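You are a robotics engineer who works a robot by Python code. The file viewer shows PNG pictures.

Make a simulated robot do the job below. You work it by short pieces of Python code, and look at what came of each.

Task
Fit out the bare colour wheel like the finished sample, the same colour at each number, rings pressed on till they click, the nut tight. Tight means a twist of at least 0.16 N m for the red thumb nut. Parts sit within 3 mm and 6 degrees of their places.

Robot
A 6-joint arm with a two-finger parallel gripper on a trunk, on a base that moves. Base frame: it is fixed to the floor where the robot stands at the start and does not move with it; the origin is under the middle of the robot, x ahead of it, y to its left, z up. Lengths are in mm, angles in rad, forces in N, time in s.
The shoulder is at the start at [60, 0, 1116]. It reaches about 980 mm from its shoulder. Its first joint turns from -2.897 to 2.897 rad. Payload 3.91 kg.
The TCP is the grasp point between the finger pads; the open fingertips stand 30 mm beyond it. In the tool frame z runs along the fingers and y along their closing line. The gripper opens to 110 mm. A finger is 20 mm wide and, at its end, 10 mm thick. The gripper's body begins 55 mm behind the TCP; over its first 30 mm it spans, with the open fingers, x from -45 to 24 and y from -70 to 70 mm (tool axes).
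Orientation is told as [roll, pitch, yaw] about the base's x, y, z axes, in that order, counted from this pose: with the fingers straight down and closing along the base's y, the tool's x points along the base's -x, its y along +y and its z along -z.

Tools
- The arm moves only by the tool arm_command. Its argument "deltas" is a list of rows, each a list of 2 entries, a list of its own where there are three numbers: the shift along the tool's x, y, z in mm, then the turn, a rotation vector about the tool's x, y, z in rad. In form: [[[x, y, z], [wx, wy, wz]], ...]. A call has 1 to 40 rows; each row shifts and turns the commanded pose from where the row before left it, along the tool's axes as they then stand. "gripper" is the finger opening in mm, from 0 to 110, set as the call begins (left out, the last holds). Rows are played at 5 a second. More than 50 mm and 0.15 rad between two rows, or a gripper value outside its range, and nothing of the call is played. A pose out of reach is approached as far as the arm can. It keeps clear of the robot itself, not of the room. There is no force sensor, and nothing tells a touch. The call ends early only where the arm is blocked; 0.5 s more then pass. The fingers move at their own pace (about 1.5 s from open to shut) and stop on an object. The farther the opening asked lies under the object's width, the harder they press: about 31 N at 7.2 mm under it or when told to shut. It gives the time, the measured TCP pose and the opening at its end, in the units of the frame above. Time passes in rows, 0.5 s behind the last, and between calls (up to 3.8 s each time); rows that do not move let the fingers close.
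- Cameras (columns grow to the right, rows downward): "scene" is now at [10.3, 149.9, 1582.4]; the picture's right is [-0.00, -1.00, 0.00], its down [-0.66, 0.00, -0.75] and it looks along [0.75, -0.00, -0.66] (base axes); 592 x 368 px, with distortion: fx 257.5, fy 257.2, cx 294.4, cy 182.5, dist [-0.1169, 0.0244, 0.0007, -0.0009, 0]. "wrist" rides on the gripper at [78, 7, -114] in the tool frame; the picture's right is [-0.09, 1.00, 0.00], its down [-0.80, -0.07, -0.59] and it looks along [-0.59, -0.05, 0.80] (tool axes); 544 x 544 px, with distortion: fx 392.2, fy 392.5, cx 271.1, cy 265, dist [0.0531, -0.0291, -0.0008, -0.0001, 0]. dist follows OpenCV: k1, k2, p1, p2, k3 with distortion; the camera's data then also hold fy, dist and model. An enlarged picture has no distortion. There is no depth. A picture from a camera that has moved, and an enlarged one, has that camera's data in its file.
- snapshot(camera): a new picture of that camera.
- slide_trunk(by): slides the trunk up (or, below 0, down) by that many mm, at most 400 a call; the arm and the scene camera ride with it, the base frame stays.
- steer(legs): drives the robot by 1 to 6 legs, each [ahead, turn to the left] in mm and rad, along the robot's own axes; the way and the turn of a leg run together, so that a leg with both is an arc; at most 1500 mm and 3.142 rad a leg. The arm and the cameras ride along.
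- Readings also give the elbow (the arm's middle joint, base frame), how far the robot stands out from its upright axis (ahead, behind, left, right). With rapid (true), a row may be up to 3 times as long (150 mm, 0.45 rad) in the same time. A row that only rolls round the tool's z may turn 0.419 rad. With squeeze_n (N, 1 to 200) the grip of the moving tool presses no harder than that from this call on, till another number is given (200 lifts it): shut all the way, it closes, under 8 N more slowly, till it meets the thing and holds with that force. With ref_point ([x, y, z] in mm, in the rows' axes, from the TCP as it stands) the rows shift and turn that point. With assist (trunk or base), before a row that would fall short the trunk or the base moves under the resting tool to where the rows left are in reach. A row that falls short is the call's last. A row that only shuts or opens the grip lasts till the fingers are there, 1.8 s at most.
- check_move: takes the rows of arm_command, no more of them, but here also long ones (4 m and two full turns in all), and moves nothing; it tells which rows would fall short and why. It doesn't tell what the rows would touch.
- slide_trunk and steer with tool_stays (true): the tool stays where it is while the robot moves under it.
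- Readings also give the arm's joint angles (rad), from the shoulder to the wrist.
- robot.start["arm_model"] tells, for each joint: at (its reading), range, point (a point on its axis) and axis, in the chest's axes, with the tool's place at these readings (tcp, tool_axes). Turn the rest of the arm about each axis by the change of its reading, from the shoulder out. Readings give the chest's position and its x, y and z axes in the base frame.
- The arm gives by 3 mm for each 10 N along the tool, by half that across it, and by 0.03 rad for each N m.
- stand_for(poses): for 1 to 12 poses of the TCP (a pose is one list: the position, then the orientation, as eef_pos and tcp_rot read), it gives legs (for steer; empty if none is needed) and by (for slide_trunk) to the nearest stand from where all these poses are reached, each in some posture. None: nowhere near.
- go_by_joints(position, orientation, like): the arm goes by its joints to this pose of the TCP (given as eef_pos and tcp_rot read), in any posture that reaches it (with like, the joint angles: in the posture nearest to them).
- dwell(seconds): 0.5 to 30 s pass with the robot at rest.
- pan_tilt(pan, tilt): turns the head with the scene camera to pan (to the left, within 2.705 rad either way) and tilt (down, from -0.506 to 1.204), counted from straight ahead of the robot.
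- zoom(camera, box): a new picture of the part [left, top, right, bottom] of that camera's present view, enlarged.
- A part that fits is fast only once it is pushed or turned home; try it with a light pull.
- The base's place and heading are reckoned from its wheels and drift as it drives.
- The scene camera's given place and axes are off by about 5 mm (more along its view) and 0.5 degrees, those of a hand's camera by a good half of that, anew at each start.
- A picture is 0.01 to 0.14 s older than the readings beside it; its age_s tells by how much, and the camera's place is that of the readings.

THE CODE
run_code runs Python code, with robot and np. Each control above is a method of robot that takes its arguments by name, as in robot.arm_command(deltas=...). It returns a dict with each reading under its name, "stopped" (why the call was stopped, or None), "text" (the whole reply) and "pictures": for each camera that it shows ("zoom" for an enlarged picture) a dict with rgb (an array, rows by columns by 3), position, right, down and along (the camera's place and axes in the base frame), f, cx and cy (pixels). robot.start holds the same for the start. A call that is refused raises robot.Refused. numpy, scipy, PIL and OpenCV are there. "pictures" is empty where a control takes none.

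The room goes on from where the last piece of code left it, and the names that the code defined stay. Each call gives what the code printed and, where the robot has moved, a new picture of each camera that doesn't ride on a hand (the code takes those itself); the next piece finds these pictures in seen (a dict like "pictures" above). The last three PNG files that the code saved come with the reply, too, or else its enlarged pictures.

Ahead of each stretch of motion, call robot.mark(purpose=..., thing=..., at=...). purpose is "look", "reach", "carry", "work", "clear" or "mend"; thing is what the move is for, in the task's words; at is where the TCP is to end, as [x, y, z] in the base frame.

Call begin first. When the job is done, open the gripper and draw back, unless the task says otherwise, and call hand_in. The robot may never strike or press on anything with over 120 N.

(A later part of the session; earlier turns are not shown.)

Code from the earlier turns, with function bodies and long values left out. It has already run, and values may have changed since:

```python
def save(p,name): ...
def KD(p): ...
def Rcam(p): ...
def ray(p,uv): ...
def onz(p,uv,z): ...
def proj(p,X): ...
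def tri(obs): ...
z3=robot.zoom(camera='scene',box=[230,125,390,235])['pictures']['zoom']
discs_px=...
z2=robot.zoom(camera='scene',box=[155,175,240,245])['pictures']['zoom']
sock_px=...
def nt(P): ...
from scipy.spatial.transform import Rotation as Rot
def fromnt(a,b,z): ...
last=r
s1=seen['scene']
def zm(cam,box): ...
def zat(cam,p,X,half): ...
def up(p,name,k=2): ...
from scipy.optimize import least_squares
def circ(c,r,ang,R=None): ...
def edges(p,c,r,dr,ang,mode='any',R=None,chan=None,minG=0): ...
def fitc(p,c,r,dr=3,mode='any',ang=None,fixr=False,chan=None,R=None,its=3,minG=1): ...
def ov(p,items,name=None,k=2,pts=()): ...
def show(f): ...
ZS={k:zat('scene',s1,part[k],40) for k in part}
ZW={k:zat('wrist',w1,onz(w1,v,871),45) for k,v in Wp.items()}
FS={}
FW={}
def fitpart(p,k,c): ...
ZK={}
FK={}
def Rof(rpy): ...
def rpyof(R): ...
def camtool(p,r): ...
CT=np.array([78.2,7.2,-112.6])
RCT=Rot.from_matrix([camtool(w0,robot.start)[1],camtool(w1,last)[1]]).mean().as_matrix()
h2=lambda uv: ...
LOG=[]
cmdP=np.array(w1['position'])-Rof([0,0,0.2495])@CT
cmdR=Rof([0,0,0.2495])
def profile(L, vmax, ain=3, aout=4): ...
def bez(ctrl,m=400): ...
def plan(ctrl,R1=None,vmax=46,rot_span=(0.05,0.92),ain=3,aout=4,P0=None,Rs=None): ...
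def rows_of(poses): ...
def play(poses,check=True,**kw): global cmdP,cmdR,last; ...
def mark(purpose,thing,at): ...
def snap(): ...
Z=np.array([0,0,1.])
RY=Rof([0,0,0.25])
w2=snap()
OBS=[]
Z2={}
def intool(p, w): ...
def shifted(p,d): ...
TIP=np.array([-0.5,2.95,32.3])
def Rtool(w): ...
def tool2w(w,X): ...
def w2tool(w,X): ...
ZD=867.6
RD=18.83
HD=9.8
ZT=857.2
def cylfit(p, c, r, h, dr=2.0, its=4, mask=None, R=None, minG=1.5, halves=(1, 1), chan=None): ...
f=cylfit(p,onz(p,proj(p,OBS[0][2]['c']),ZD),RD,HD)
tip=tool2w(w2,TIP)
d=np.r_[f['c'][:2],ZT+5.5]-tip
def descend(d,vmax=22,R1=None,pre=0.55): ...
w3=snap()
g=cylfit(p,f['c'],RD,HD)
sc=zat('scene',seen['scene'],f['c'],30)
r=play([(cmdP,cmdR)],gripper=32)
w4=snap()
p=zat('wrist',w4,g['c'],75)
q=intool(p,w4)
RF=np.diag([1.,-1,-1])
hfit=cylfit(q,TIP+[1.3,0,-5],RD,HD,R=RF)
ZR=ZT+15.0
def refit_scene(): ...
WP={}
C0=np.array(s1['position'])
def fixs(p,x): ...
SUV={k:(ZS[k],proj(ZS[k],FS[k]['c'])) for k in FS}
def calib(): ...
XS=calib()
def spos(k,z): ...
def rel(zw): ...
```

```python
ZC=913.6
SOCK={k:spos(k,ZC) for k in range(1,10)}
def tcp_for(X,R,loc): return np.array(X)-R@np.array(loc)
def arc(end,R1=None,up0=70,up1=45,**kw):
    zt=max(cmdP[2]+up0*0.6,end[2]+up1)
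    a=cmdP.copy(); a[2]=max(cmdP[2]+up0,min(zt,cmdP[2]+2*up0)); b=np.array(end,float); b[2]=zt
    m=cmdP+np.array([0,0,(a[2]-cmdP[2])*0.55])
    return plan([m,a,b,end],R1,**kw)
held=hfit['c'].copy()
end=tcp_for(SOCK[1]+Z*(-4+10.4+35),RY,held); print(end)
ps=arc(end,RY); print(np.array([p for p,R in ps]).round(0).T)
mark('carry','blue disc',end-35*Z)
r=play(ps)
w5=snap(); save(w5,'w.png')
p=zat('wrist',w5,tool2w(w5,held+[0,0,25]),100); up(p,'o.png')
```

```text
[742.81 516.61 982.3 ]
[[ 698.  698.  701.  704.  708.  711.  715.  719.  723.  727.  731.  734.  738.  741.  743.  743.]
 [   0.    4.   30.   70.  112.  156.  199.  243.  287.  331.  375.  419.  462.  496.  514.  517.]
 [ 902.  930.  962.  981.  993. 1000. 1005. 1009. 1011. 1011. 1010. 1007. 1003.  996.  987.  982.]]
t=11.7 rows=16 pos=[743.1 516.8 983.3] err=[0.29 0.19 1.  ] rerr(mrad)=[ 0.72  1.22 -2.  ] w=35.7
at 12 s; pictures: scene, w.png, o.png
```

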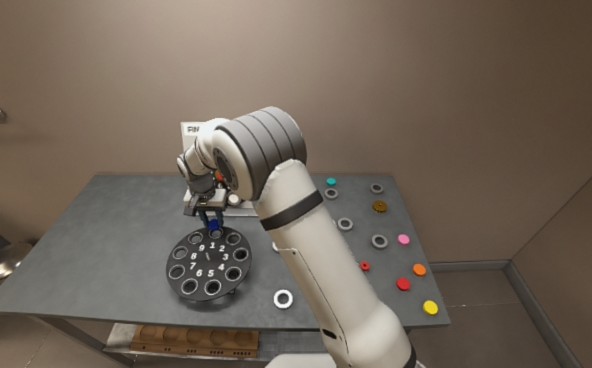

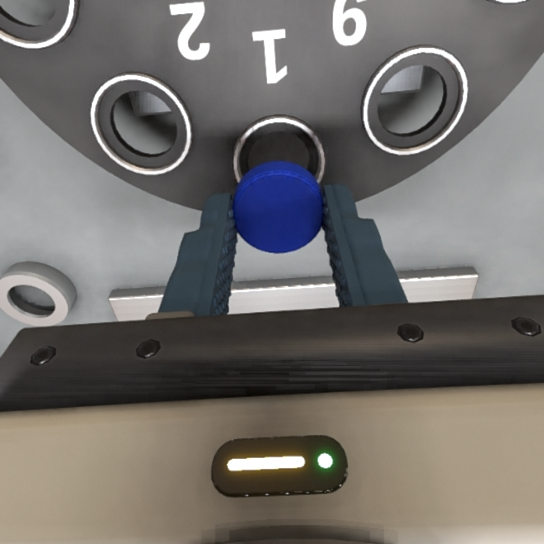

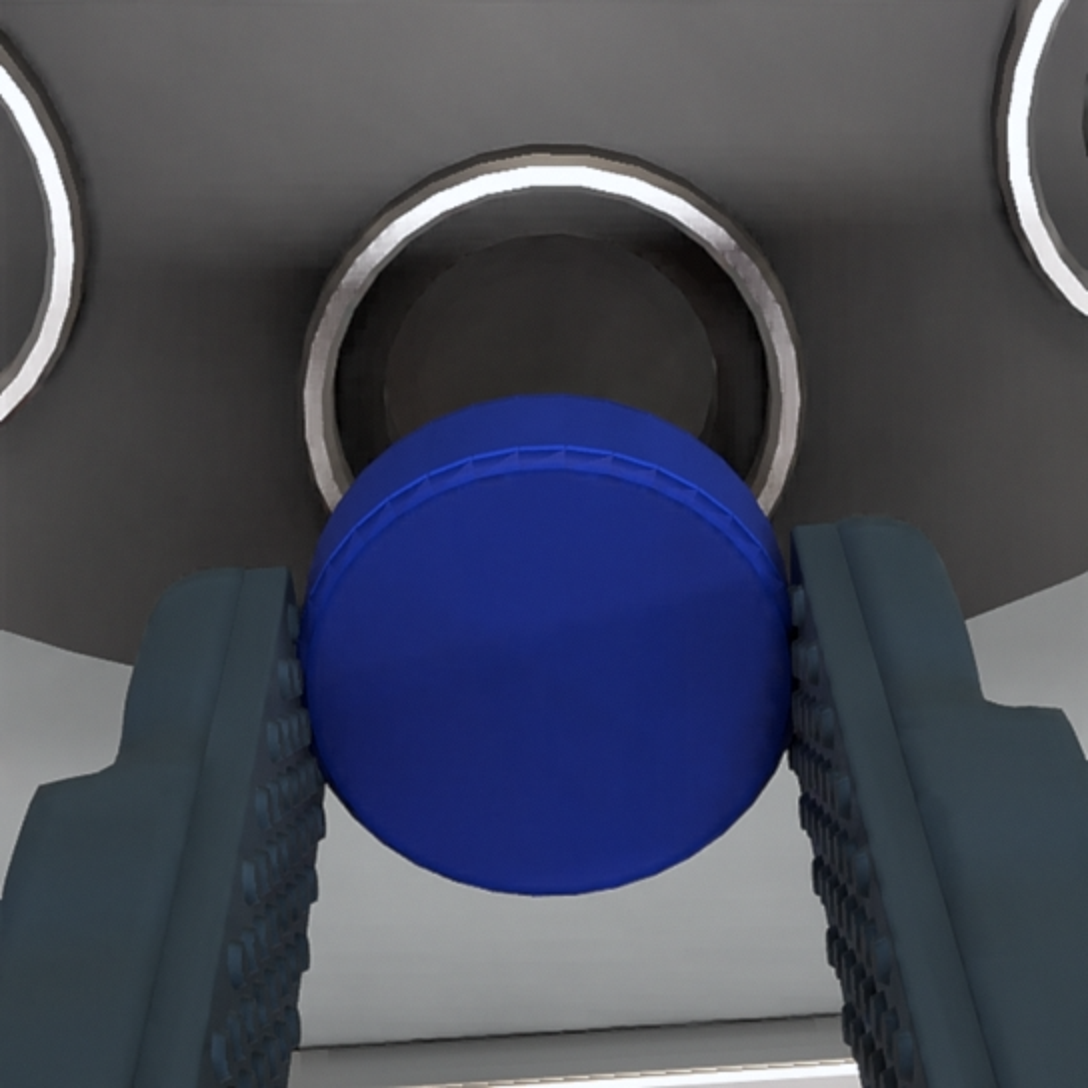

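```python
def collar(w,c,ang=None,half=62,p=None):
    p=zat('wrist',w,c,half) if p is None else p
    f=fitc(p,c,21,3,mode='ridge',ang=ang,minG=60)
    o=fitc(p,f['c'],f['r']+0.8,0.8,mode='down',ang=ang,its=2); i=fitc(p,f['c'],f['r']-0.8,0.8,mode='up',ang=ang,its=2)
    return p,f,o,i
CC={}
for k,uv in ((2,(141.5,124)),(9,(415,101))):
    p,f,o,i=collar(w5,onz(w5,uv,ZC),half=68); CC[k]=(p,f,o,i); print(k,show(o),'|',show(i),SOCK[k])
    for z in (909,910): g=fitc(p,o['c']*[1,1,0]+[0,0,z],14.8,1.0); print('   hole',show(g))
p,f,o,i=collar(w5,onz(w5,(279.5,161),ZC),ang=0.25+np.pi+np.linspace(-1.9,1.9,80),half=62); CC[1]=(p,f,o,i); print(1,show(o),'|',show(i),SOCK[1])
print('2-9',np.linalg.norm(CC[2][2]['c']-CC[9][2]['c']),np.linalg.norm(SOCK[2]-SOCK[9]))
up(CC[2][0],'o.png'); up(CC[9][0],'o2.png')
p=zat('wrist',w5,tool2w(w5,held),75); q=intool(p,w5); hfit=cylfit(q,held,RD,HD,R=RF); print(show(hfit), tool2w(w5,hfit['c']))
```

```text
2 c=[731.8  455.44 913.6 ] r=22.12 rms=0.03 frac=1.00 | c=[731.8  455.44 913.6 ] r=20.55 rms=0.03 frac=1.00 [734.82 455.51 913.6 ]
   hole c=[731.97 455.31 909.  ] r=15.19 rms=0.05 frac=0.94
   hole c=[731.61 455.58 910.  ] r=15.11 rms=0.05 frac=0.94
9 c=[702.26 574.71 913.6 ] r=22.11 rms=0.03 frac=1.00 | c=[702.26 574.71 913.6 ] r=20.54 rms=0.03 frac=1.00 [706.43 573.11 913.6 ]
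   hole c=[702.35 574.89 909.  ] r=15.19 rms=0.05 frac=0.96
   hole c=[702.15 574.51 910.  ] r=15.11 rms=0.05 frac=0.96
1 c=[738.73 520.45 913.6 ] r=22.10 rms=0.03 frac=1.00 | c=[738.74 520.46 913.6 ] r=20.54 rms=0.03 frac=0.75 [741.99 519.44 913.6 ]
2-9 122.86762367815192 120.97810810778256
c=[ 0.03  2.94 27.3 ] r=18.83 rms=0.04 frac=0.94 [742.07 520.15 956.7 ]
at 12 s; pictures: o.png, o2.png
```

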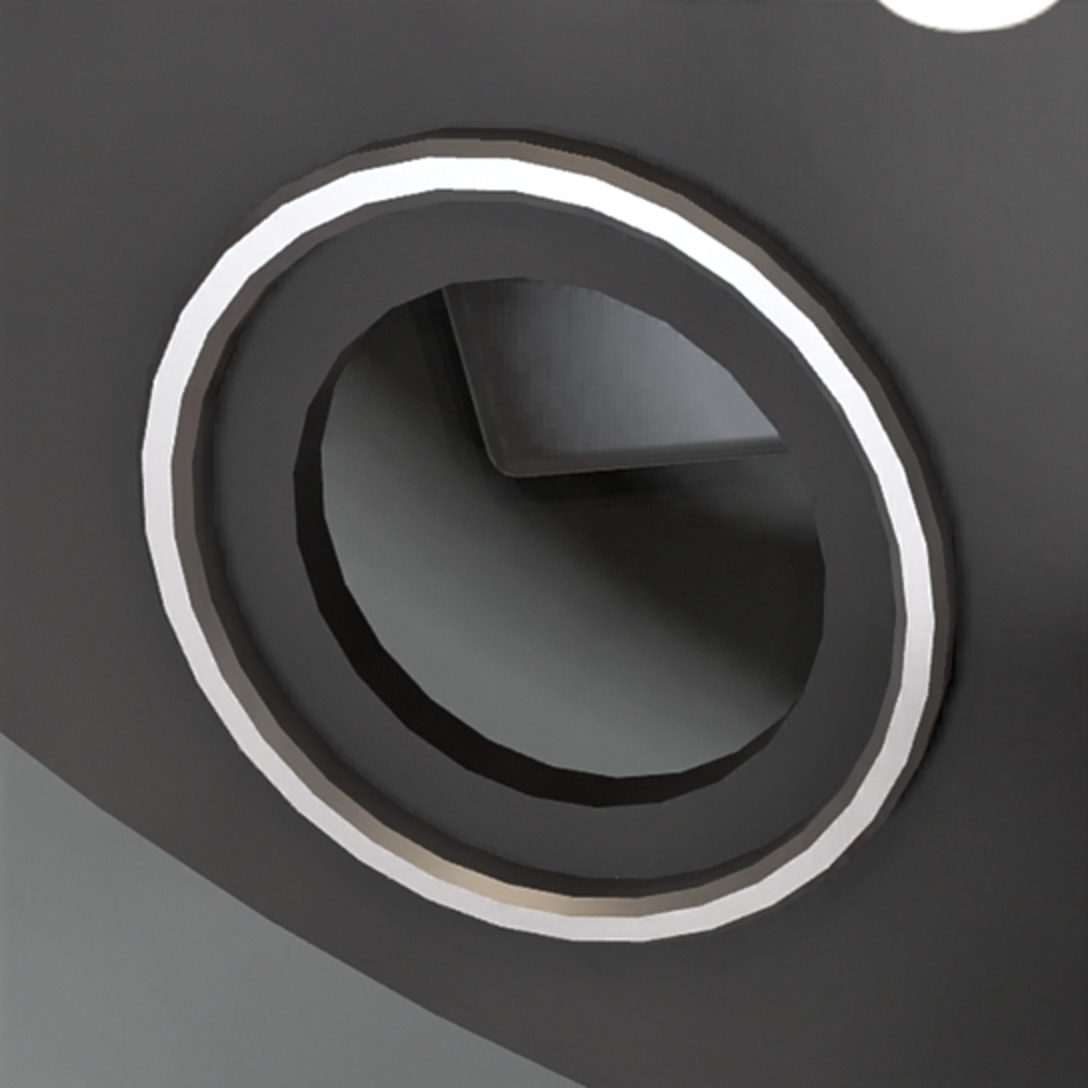

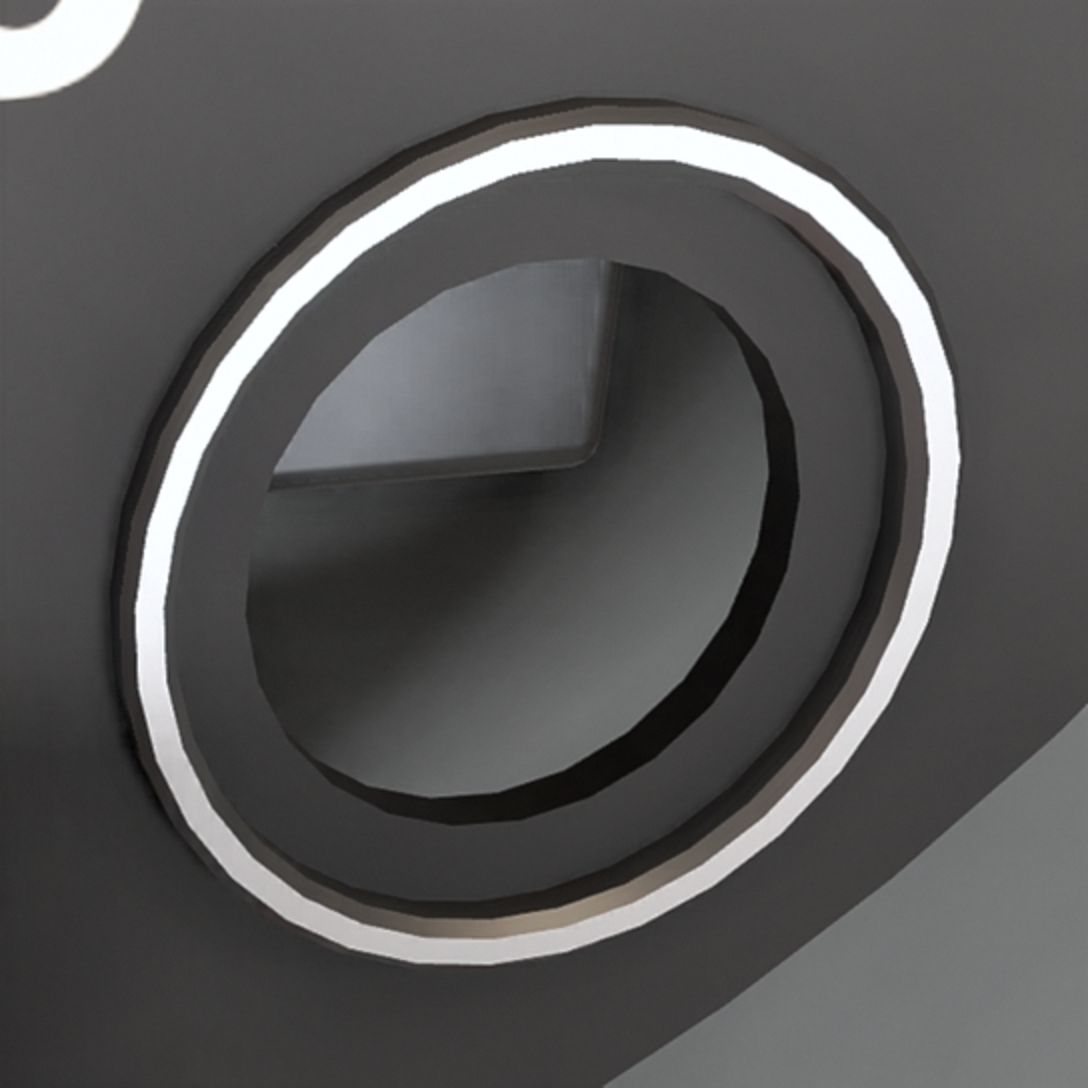

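```python
ZC=916.2
p,f,o,i=CC[1]; s1w=onz(p,proj(p,o['c']),ZC); hw=tool2w(w5,hfit['c']); held=hfit['c'].copy()
d=s1w+Z*(10.4+2.0)-hw; print(s1w,d)
r=play(descend(d,vmax=16))
w6=snap(); save(w6,'w.png')
for k in (2,9):
    p,f,o,i=collar(w6,onz(CC[k][0],proj(CC[k][0],CC[k][2]['c']),ZC),half=80); print(k,show(o),show(i)); CC[k,6]=(p,f,o,i)
print(np.linalg.norm(CC[2,6][2]['c']-CC[9,6][2]['c']))
p=zat('wrist',w6,tool2w(w6,held+[0,0,5]),80); up(p,'o.png')
pp,f,o,i=collar(w6,s1w,ang=0.25+np.pi+np.linspace(-1.1,1.1,60),p=p); print(show(o),show(i))
q=intool(p,w6); hfit=cylfit(q,held,RD,HD,R=RF,dr=1); print(show(hfit), tool2w(w6,hfit['c']))
```

```text
[737.69 520.23 916.2 ] [ -4.38   0.08 -28.1 ]
t=12.7 rows=3 pos=[737.3 516.7 954.4] err=[-1.12  0.01  0.2 ] rerr(mrad)=[ 0.72  1.22 -2.  ] w=35.7 
2 c=[730.81 456.24 916.2 ] r=21.70 rms=0.04 frac=1.00 c=[730.81 456.24 916.2 ] r=20.16 rms=0.05 frac=0.96
9 c=[701.79 573.21 916.2 ] r=21.65 rms=0.04 frac=1.00 c=[701.79 573.22 916.2 ] r=20.11 rms=0.04 frac=1.00
120.51851637515196
c=[734.48 520.66 916.2 ] r=19.64 rms=0.14 frac=0.72 c=[737.05 519.96 916.2 ] r=19.19 rms=0.03 frac=0.87
c=[-0.01  2.95 27.3 ] r=18.88 rms=0.07 frac=0.92 [737.67 520.39 927.14]
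at 13 s; pictures: scene, w.png, o.png
```

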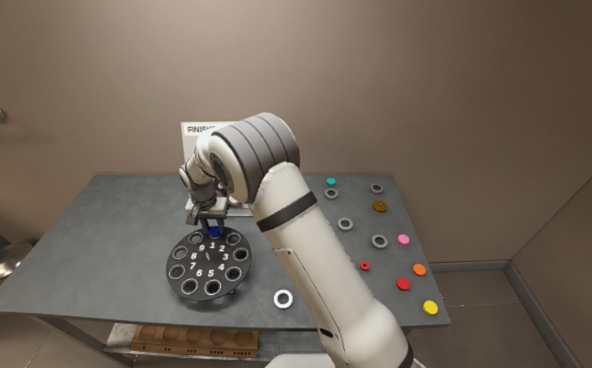

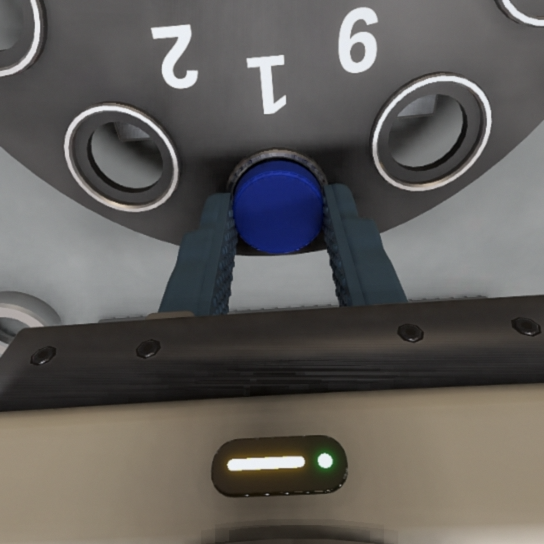

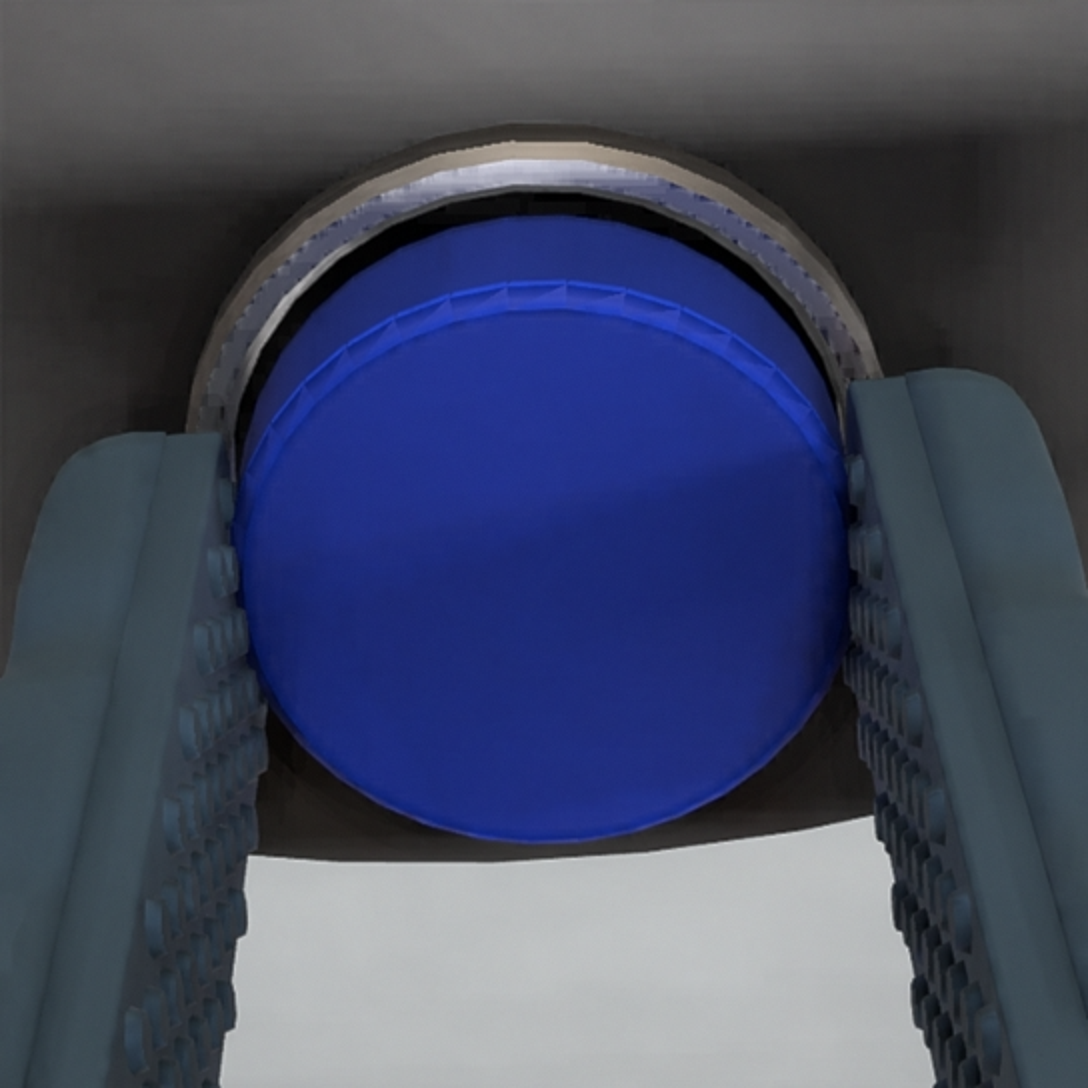

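```python
d=np.array([0.35,-0.3,-5.2])
r=play([(cmdP+d*[1,1,0.6],cmdR),(cmdP+d,cmdR)])
w7=snap()
for k in (2,9):
    p,f,o,i=collar(w7,CC[k,6][2]['c'],half=80); print(k,show(o),show(i)); CC[k,7]=(p,f,o,i)
print(np.linalg.norm(CC[2,7][2]['c']-CC[9,7][2]['c']))
p=zat('wrist',w7,tool2w(w7,held+[0,0,5]),80); up(p,'o.png')
q=intool(p,w7); hf=cylfit(q,held,RD,HD,R=RF,dr=1,halves=(1,0)); print(show(hf), tool2w(w7,hf['c']))
sc=zat('scene',seen['scene'],s1w,25); up(sc,'o2.png')
```

```text
t=13.3 rows=2 pos=[737.8 516.7 950.3] err=[-0.97  0.31  1.3 ] rerr(mrad)=[-1.71  2.66 -2.  ] w=35.7 
2 c=[731.51 456.72 916.2 ] r=21.83 rms=0.04 frac=1.00 c=[731.52 456.73 916.2 ] r=20.29 rms=0.04 frac=0.94
9 c=[702.37 574.46 916.2 ] r=21.80 rms=0.04 frac=1.00 c=[702.38 574.46 916.2 ] r=20.25 rms=0.04 frac=1.00
121.28528686400934
c=[-0.11  2.95 27.3 ] r=18.82 rms=0.06 frac=0.93 [738.28 520.65 924.55]
at 13 s; pictures: scene, o.png, o2.png
```

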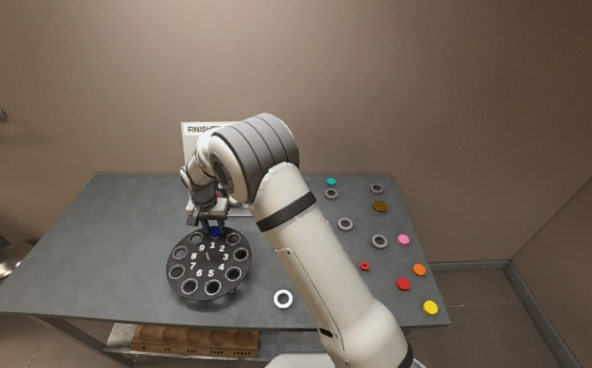

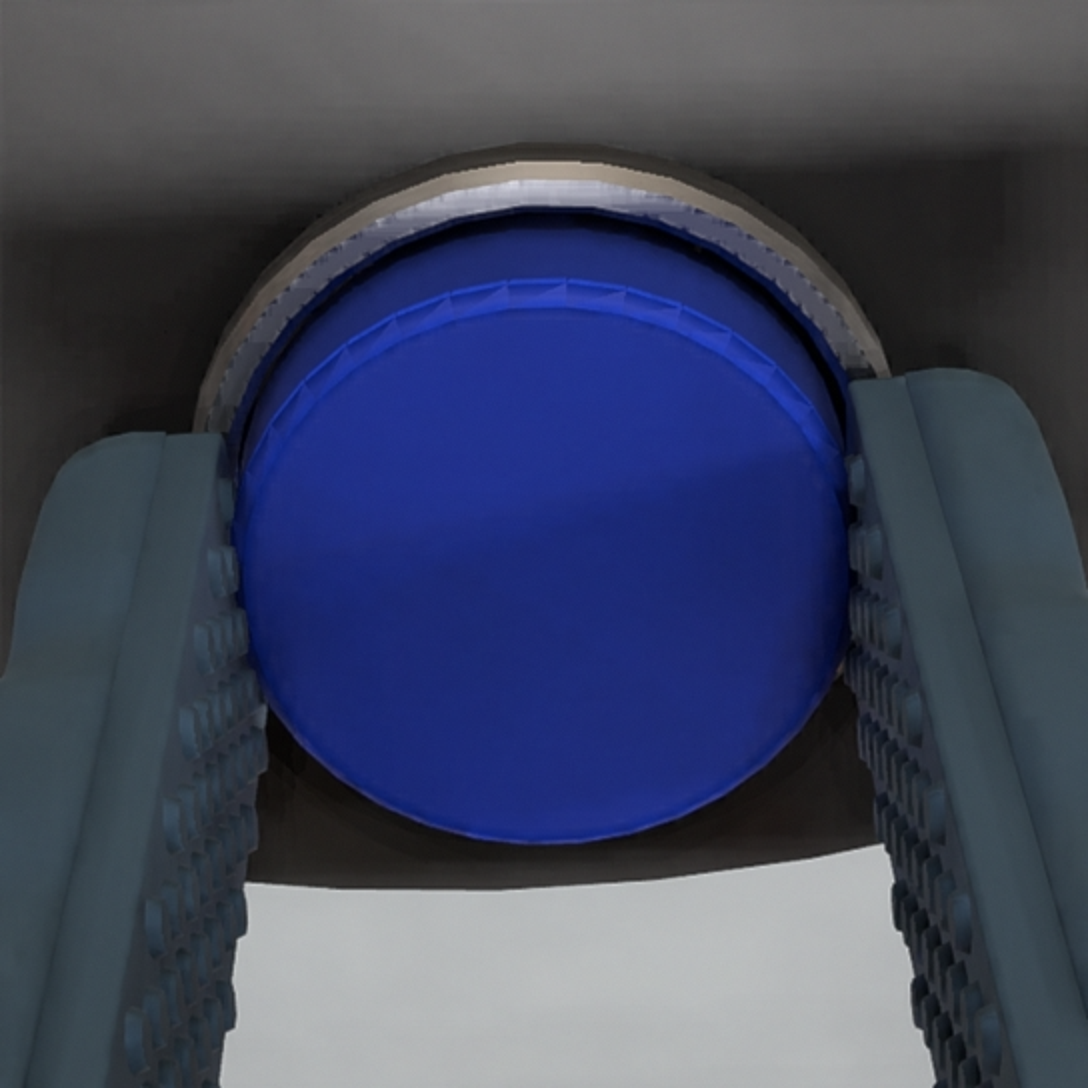

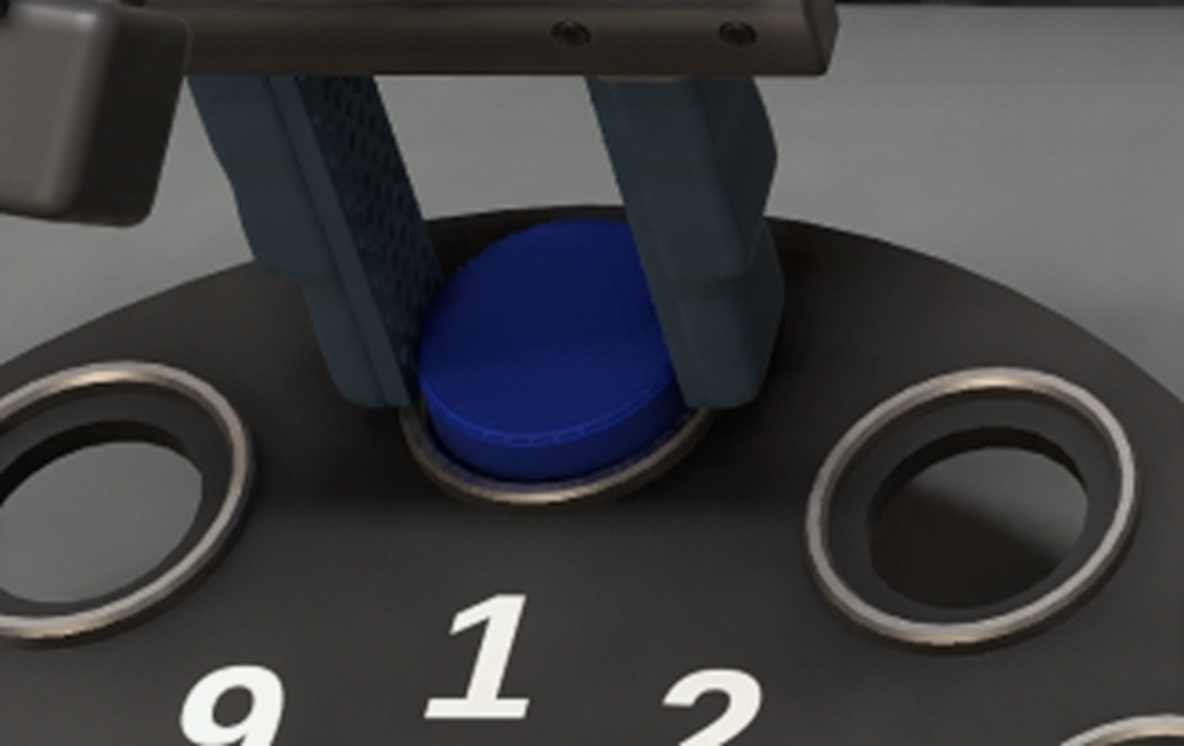

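```python
WP[2]=(np.array([731.3,456.3,916.0]),0.6); WP[9]=(np.array([702.2,573.9,916.0]),0.6); WP[1]=(np.array([738.0,520.3,916.0]),0.6)
XS=calib(); ZC=916.0
SOCK={k:spos(k,ZC) for k in range(1,10)}
PART={k:spos(k,ZD if k in discs_px else ZR) for k in FS}
print(SOCK); print(PART)
HOV=42
def to_hover(name,thing,R,ztip,opening,release=True,hov=HOV,prev=None,**kw):
    X=PART[name]; end=tcp_for(np.r_[X[:2],ztip+hov],R,TIP)
    if release:
        mark('clear',prev,cmdP+30*Z); play([(cmdP,cmdR)],gripper=opening)
    ps=arc(end,R,**kw)
    mark('reach',thing,end-hov*Z)
    return play(ps,gripper=opening)
def rescale(p,f,r):
    o=np.array(p['position']); return o+(f['c']-o)*r/f['r']
def see_disc(name):
    w=snap(); X=PART[name]; p=zat('wrist',w,X,60)
    f=cylfit(p,X,RD,HD,dr=4,its=5); c=rescale(p,f,RD)
    print(name,show(f),'scaled',c); ov(p,[(f['c'],RD),(f['c']-HD*Z,RD)],'o.png',k=1)
    return w,f,c
r=to_hover('orange','orange disc',RY,ZT+5.5,54,prev='blue disc',up0=45,up1=60)
w,f,c=see_disc('orange')
sc=zat('scene',seen['scene'],SOCK[1],25) 
```

```text
cal [12.01  3.25 -9.87] [-3.34  3.83  0.98] res [-0.27  0.11  0.04  0.28 -0.1   1.56 -0.18  0.66  0.79  1.01 -0.18 -0.93 -0.07 -0.82 -1.14  0.69 -0.03 -0.08  0.38 -0.3   0.3  -0.22  0.32  0.56
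  0.65  0.43  0.37  0.23  0.32  0.5   0.54]
{1: array([738.18, 520.17, 916.  ]), 2: array([731.28, 456.25, 916.  ]), 3: array([684.96, 411.49, 916.  ]), 4: array([620.76, 407.42, 916.  ]), 5: array([568.76, 445.4 , 916.  ]), 6: array([553.31, 507.89, 916.  ]), 7: array([581.74, 565.66, 916.  ]), 8: array([640.47, 591.8 , 916.  ]), 9: array([702.43, 573.72, 916.  ])}
{'purple': array([1015.23,  389.06,  867.6 ]), 'teal': array([1131.58,  204.08,  867.6 ]), 'white': array([885.36, 202.44, 867.6 ]), 'pink': array([899.21, -78.42, 867.6 ]), 'orange': array([ 791.46, -122.36,  867.6 ]), 'red': array([732.36, -70.36, 867.6 ]), 'blue': array([696.87,   2.65, 867.6 ]), 'yellow': array([ 675.17, -145.42,  867.6 ]), 'green': array([679.09, 189.27, 867.6 ]), 'r1': array([1132.78,   17.68,  872.2 ]), 'r2': array([1056.96,  193.56,  872.2 ]), 'r3': array([990.75, 279.11, 872.2 ]), 'r4': array([892.49, 357.9 , 872.2 ]), 'r5': array([915.96, 124.1 , 872.2 ]), 'r6': array([869.28,   3.96, 872.2 ]), 'r7': array([777.07, 318.35, 872.2 ]), 'r8': array([774.  , 196.76, 872.2 ]), 'r9': array([606.  , 260.57, 872.2 ]), 'washer': array([1034.51,    4.3 ,  872.2 ]), 'nut': array([764.95,  47.24, 872.2 ])}
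t=14.2 rows=1 pos=[738.9 516.3 949.5] err=[ 0.13 -0.09  0.5 ] rerr(mrad)=[-1.22  0.72 -2.  ] w=53.6 
t=18.0 rows=18 pos=[ 792.8 -126.   936.3] err=[ 1.09 -0.65 -0.7 ] rerr(mrad)=[ 1.94  0.49 -1.  ] w=53.6 
orange c=[ 791.41 -122.52  867.6 ] r=18.85 rms=0.07 frac=0.99 scaled [ 791.33 -122.54  867.79]
at 18 s; pictures: scene, o.png
```

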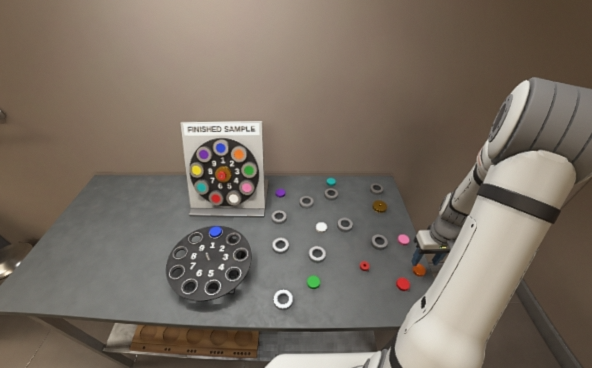

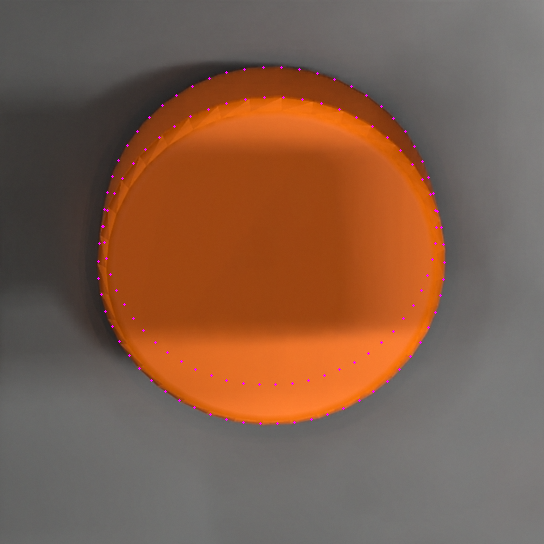

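```python
def scene_z(X,half=25):
    return fixs(zm_at_scene(X,half),XS)
def zm_at_scene(X,half):
    return zat('scene',fixs(s1,XS),X,half)
def check_disc(k,name=None):
    p=scene_z(SOCK[k]); f=fitc(p,SOCK[k]+6*Z,RD,2.5)
    # height at which the top's centre lies over the socket
    d=ray(p,proj(p,f['c']))[0]; v=SOCK[k]-f['c']; s=(v[:2]@d[:2])/(d[:2]@d[:2]); X=f['c']+s*d
    print('socket',k,show(f),'top z if centred %.1f, side %.2f'%(X[2],np.linalg.norm((X-SOCK[k])[:2])))
    if name: ov(p,[(f['c'],f['r']),(SOCK[k],21.0)],name,k=2)
check_disc(1,'o2.png')
def grasp_disc(w,c,depth=5.0,loc=TIP):
    d=np.r_[c[:2],c[2]-depth]-tool2w(w,loc); print('descend',d)
    play(descend(d)); w=snap(); p=zat('wrist',w,c,75); q=intool(p,w); Rl=Rtool(w).T@np.eye(3)
    g=cylfit(q,w2tool(w,c),RD,HD,R=Rl,dr=3,its=5); h=rescale(q,g,RD); print('in tool',show(g),h-TIP)
    return h,Rl
def carry_to(k,thing,h,R,grip=32,hov=32,**kw):
    h=h.copy(); h[1]=TIP[1]
    end=tcp_for(SOCK[k]+Z*(6.0+hov),R,h)
    mark('reach',thing,cmdP); r=play([(cmdP,cmdR)],gripper=grip)
    assert 33.5<r['gripper_width']<38.5
    mark('carry',thing,end-hov*Z); play(arc(end,R,**kw)); return h
RCO,RCI=21.79,20.25
def see_place(k,h,Rl):
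    w=snap(); p=zat('wrist',w,tool2w(w,h+[0,0,22]),95); q=intool(p,w)
    g=cylfit(q,h,RD,HD,R=Rl,dr=1.5); h=rescale(q,g,RD); hw=tool2w(w,h)
    v=np.array(w['position'])-SOCK[k]; a0=np.arctan2(v[1],v[0]); ang=a0+np.linspace(-1.75,1.75,90)
    f=fitc(p,SOCK[k],21.02,3,mode='ridge',ang=ang,minG=60,fixr=True)
    o=fitc(p,f['c'],RCO,0.7,mode='down',ang=ang,its=2); i=fitc(p,f['c'],RCI,0.7,mode='up',ang=ang,its=2)
    cs=(rescale(p,o,RCO)+rescale(p,i,RCI))/2
    print('held',show(g),h); print('collar',show(o),'|',show(i),'scaled',cs,'map',SOCK[k])
    ov(p,[(o['c'],o['r']),(hw,RD)],'o.png',k=1)
    return w,hw,cs,min(g['frac'],o['frac'])
h,Rl=grasp_disc(w,c)
assert abs(h[0]-TIP[0])<3 and 3.5<TIP[2]-h[2]<7
h=carry_to(2,'orange disc',h,RY)
w,hw,cs,q=see_place(2,h,Rl); print(cs+6*Z-hw)
```

```text
socket 1 c=[739.51 520.57 922.  ] r=19.02 rms=0.06 frac=0.95 top z if centred 923.5, side 0.56
descend [  0.35   0.78 -42.42]
t=19.2 rows=4 pos=[ 790.  -124.6  895.6] err=[-2.06 -0.03  1.02] rerr(mrad)=[ 1.22 -0.72 -3.  ] w=53.6 
in tool c=[-1.14  2.63 28.68] r=18.94 rms=0.12 frac=0.99 [-0.17 -0.3  -4.46]
t=20.4 rows=1 pos=[ 790.2 -124.7  895.2] err=[-1.86 -0.13  0.62] rerr(mrad)=[ 1.22 -0.72 -3.  ] w=35.6 
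t=24.2 rows=17 pos=[730.3 453.6 981.9] err=[-1.07  0.37  0.06] rerr(mrad)=[ 1.22 -0.72 -3.  ] w=35.6 
held c=[-1.04  2.93 27.84] r=18.89 rms=0.08 frac=0.93 [-0.8   2.95 27.42]
collar c=[730.33 455.77 916.  ] r=21.66 rms=0.14 frac=0.79 | c=[729.78 455.67 916.  ] r=20.09 rms=0.17 frac=0.74 scaled [730.58 455.82 914.75] map [731.28 456.25 916.  ]
[ -1.42  -1.73 -34.57]
at 24 s; pictures: scene, o2.png, o.png
```

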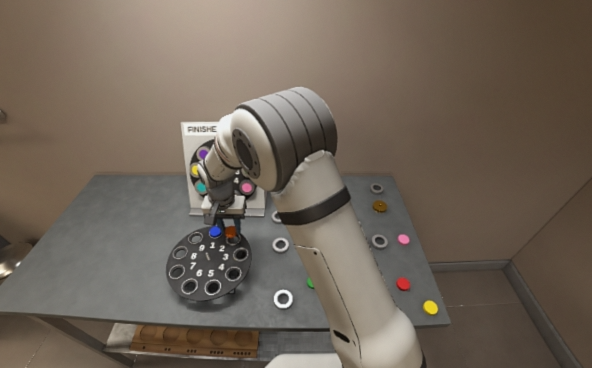

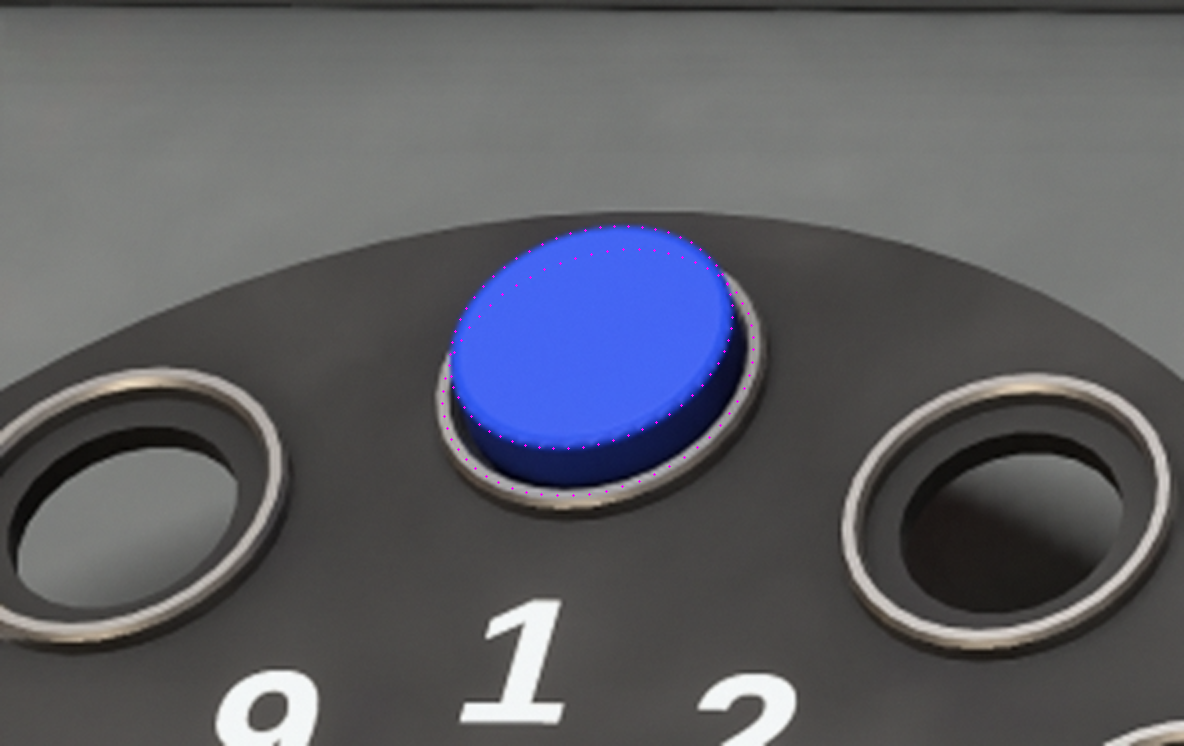

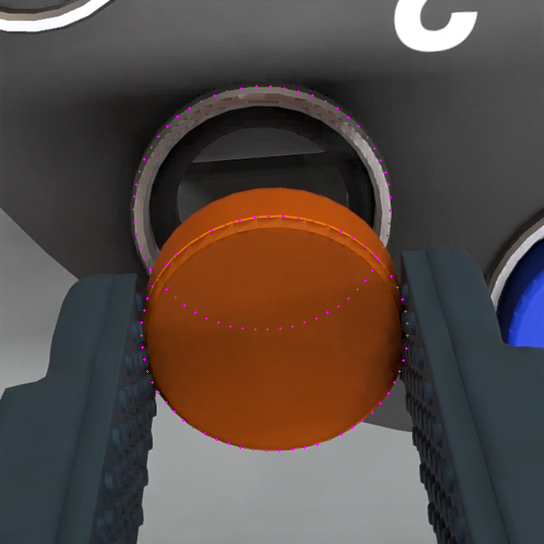

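```python
Pm=np.array([SOCK[k] for k in range(1,10)]); WC=Pm.mean(0); RW=float(np.linalg.norm(Pm-WC,axis=1).mean())
WA=float(np.angle(np.mean([complex(*(Pm[i]-WC)[:2])*np.exp(1j*i*2*np.pi/9) for i in range(9)]))); print(WC,RW,WA)
RW=94.2
def sock_at(k,x=np.zeros(4)):
    a=WA+x[3]-(k-1)*2*np.pi/9; return WC+x[:3]+RW*np.array([np.cos(a),np.sin(a),0])
RINGED=set()
RRI,RRO,ZRT=16.6,25.6,None
def wheel_fit(w,verbose=True):
    o=np.array(w['position']); pics={}
    for k in range(1,10):
        v=Rcam(w).T@(sock_at(k)-o)
        if v[2]<50 or abs(v[0]/v[2])>0.75 or abs(v[1]/v[2])>0.75: continue
        uv=proj(w,sock_at(k))
        if -10<uv[0]<554 and -10<uv[1]<300: pics[k]=zat('wrist',w,sock_at(k),78)
    x=np.zeros(4); ang=np.linspace(0,2*np.pi,120,endpoint=False)
    for it,dr in enumerate((3.0,1.2,0.7,0.6)):
        D=[];K=[];Rr=[];dz=[]
        for k,p in pics.items():
            if k in RINGED: specs=[(RRI,'up',ZRT-ZC),(RRO,'down',ZRT-ZC)]
            else: specs=[(21.02,'ridge',0)] if it==0 else [(RCO,'down',0),(RCI,'up',0)]
            for rr,mode,z in specs:
                Q,g=edges(p,sock_at(k,x)+z*Z,rr,dr,ang,mode,minG=170 if mode=='ridge' else 12)
                D+=list(Q-o);K+=[k]*len(Q);Rr+=[rr]*len(Q);dz+=[z]*len(Q)
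        D=np.array(D);K=np.array(K);Rr=np.array(Rr);dz=np.array(dz)
        def res(x):
            C=np.array([sock_at(k,x) for k in range(1,10)])[K-1]
            Q=o+D*((C[:,2]+dz-o[2])/D[:,2])[:,None]
            return np.linalg.norm((Q-C)[:,:2],axis=1)-Rr
        for sc in ((0.8,0.3) if it==0 else (0.2,0.08)): x=least_squares(lambda x:np.r_[res(x),x[3]*10],x,loss='cauchy',f_scale=sc,x_scale=[1,1,1,0.01]).x
    e=res(x); inl=np.abs(e)<0.25
    if verbose: print('wheel shift',x[:3],'turn %.1f mrad'%(x[3]*1000),'rms %.3f'%np.sqrt((e[inl]**2).mean()),{int(k):int((inl&(K==k)).sum()) for k in pics})
    return x,int(inl.sum())
x,nin=wheel_fit(w); print(sock_at(2,x),cs,hw)
```

```text
[646.88 497.76 916.  ] 94.1140752371635 0.2413973303412582
wheel shift [ 0.24 -0.28 -0.63] turn 1.2 mrad rms 0.042 {1: 118, 2: 71, 3: 186, 9: 126}
[731.71 456.04 915.37] [730.58 455.82 914.75] [732.   457.55 955.32]
at 24 s; pictures: 141_zoom.png, 142_zoom.png, 143_zoom.png
```

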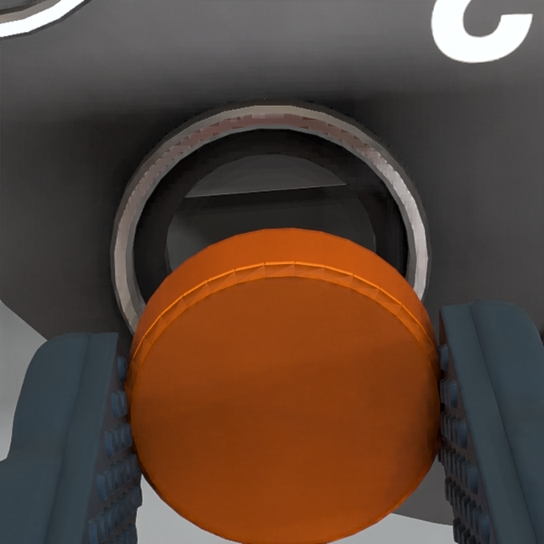

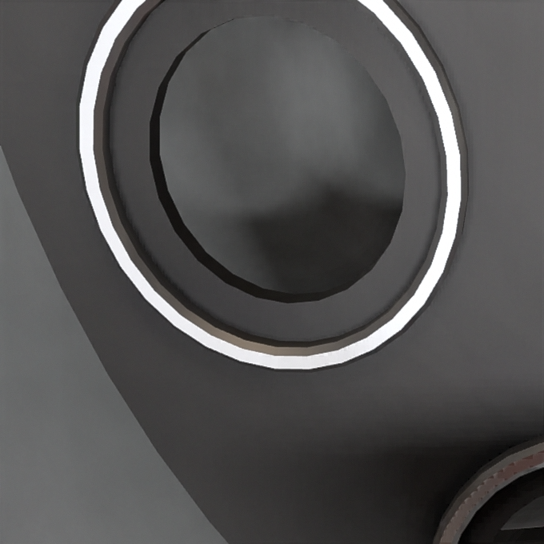

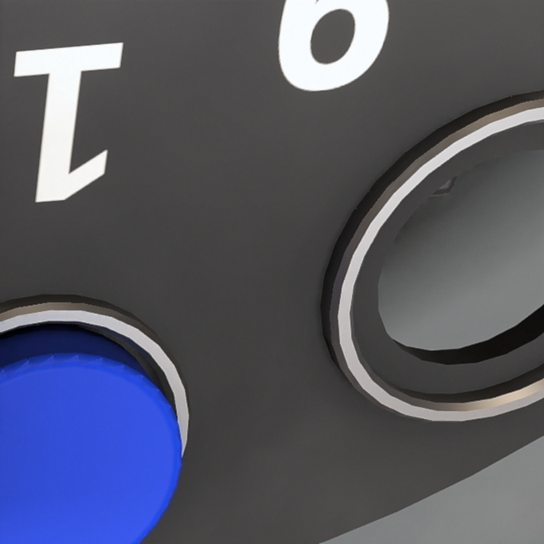

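```python
def held_fit(w,h,Rl,halves=(1,1)):
    p=zat('wrist',w,tool2w(w,h+[0,0,5]),80); q=intool(p,w)
    g=cylfit(q,h,RD,HD,R=Rl,dr=1.5,halves=halves); return p,g,rescale(q,g,RD)
def insert_disc(k,w,h,Rl,x=None,top=7.0):
    if x is None:
        x,nin=wheel_fit(w); assert nin>150 and np.abs(x[:3]).max()<4
    d=sock_at(k,x)+top*Z-tool2w(w,h); print('insert',d); assert np.linalg.norm(d[:2])<6
    play(descend(d,vmax=17))
    w=snap(); x,nin=wheel_fit(w); p,g,h2_=held_fit(w,h,Rl,(1,0))
    e=tool2w(w,h)-sock_at(k,x); print('disc - socket',e,'slip',g['c']-h); save(p,'o.png')
    return e
p,g,h=held_fit(w,h,Rl); print(show(g),h)
e=insert_disc(2,w,h,Rl,x)
```

```text
c=[-1.06  2.94 27.84] r=18.89 rms=0.07 frac=0.91 [-0.82  2.95 27.41]
insert [ -0.3   -1.52 -32.97]
t=25.2 rows=4 pos=[729.2 452.  952.1] err=[-1.87  0.29  3.23] rerr(mrad)=[ 1.94  0.49 -0.  ] w=35.6 
wheel shift [ 0.15 -0.95 -0.46] turn -0.1 mrad rms 0.045 {1: 100, 2: 24, 3: 202}
disc - socket [-0.22 -0.28  9.33] slip [-0.43 -0.01 -0.  ]
at 25 s; pictures: scene, o.png
```

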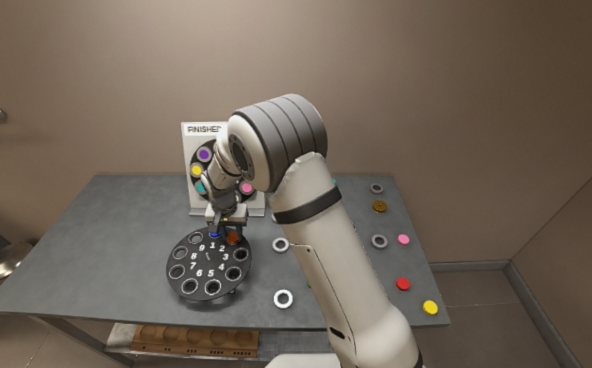

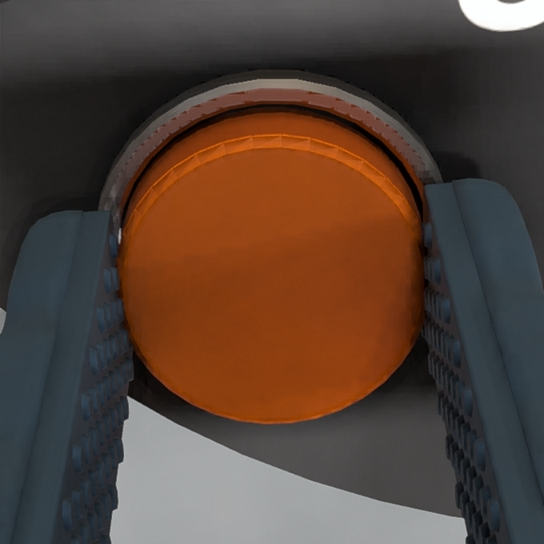

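```python
w=snap(); x,nin=wheel_fit(w); print(tool2w(w,h)-sock_at(2,x))
p=zat('wrist',w,tool2w(w,h+[10,0,5]),45); up(p,'o.png')
p=scene_z(SOCK[2],20); up(p,'o2.png')
# blue's top as the wrist sees it
p=zat('wrist',w,sock_at(1,x)+7*Z,70); f=fitc(p,sock_at(1,x)+7*Z,RD,1.5); print(show(f),rescale(p,f,RD)-sock_at(1,x)); ov(p,[(f['c'],f['r'])],'o3.png',k=1);
print(last['text'])
```

```text
wheel shift [ 0.15 -0.95 -0.46] turn -0.1 mrad rms 0.045 {1: 100, 2: 25, 3: 202}
[-0.22 -0.28  9.33]
c=[738.94 518.97 922.54] r=19.10 rms=0.10 frac=0.78 [-0.75 -1.48  9.01]
time: 25.2
eef_pos: [729.2, 452.0, 952.1]
tcp_rot: [0.002, 0.0, 0.25]
gripper_width: 35.6
joint angles: [-0.654, 0.661, 0.0, 1.756, 0.002, 0.726, 0.654]
elbow: [559.7, 236.2, 1410.3]
joints allow a turn about the tool's z of: [2.269, -3.665]
trunk travel left (down, up): [-541.0, 69.0]
robot x, y, heading: [335.5, 8.6, 0.25]
stands out: [555.0, 260.0, 393.0, 263.0]
chest position: [333.5, 6.1, 1115.4]
chest axes: [[0.9691, 0.2467, 0.0004], [-0.2467, 0.9691, 0.0001], [-0.0004, -0.0002, 1.0]]
head pan, tilt: [-0.002, 0.724]
at 25 s; pictures: o.png, o2.png, o3.png
```

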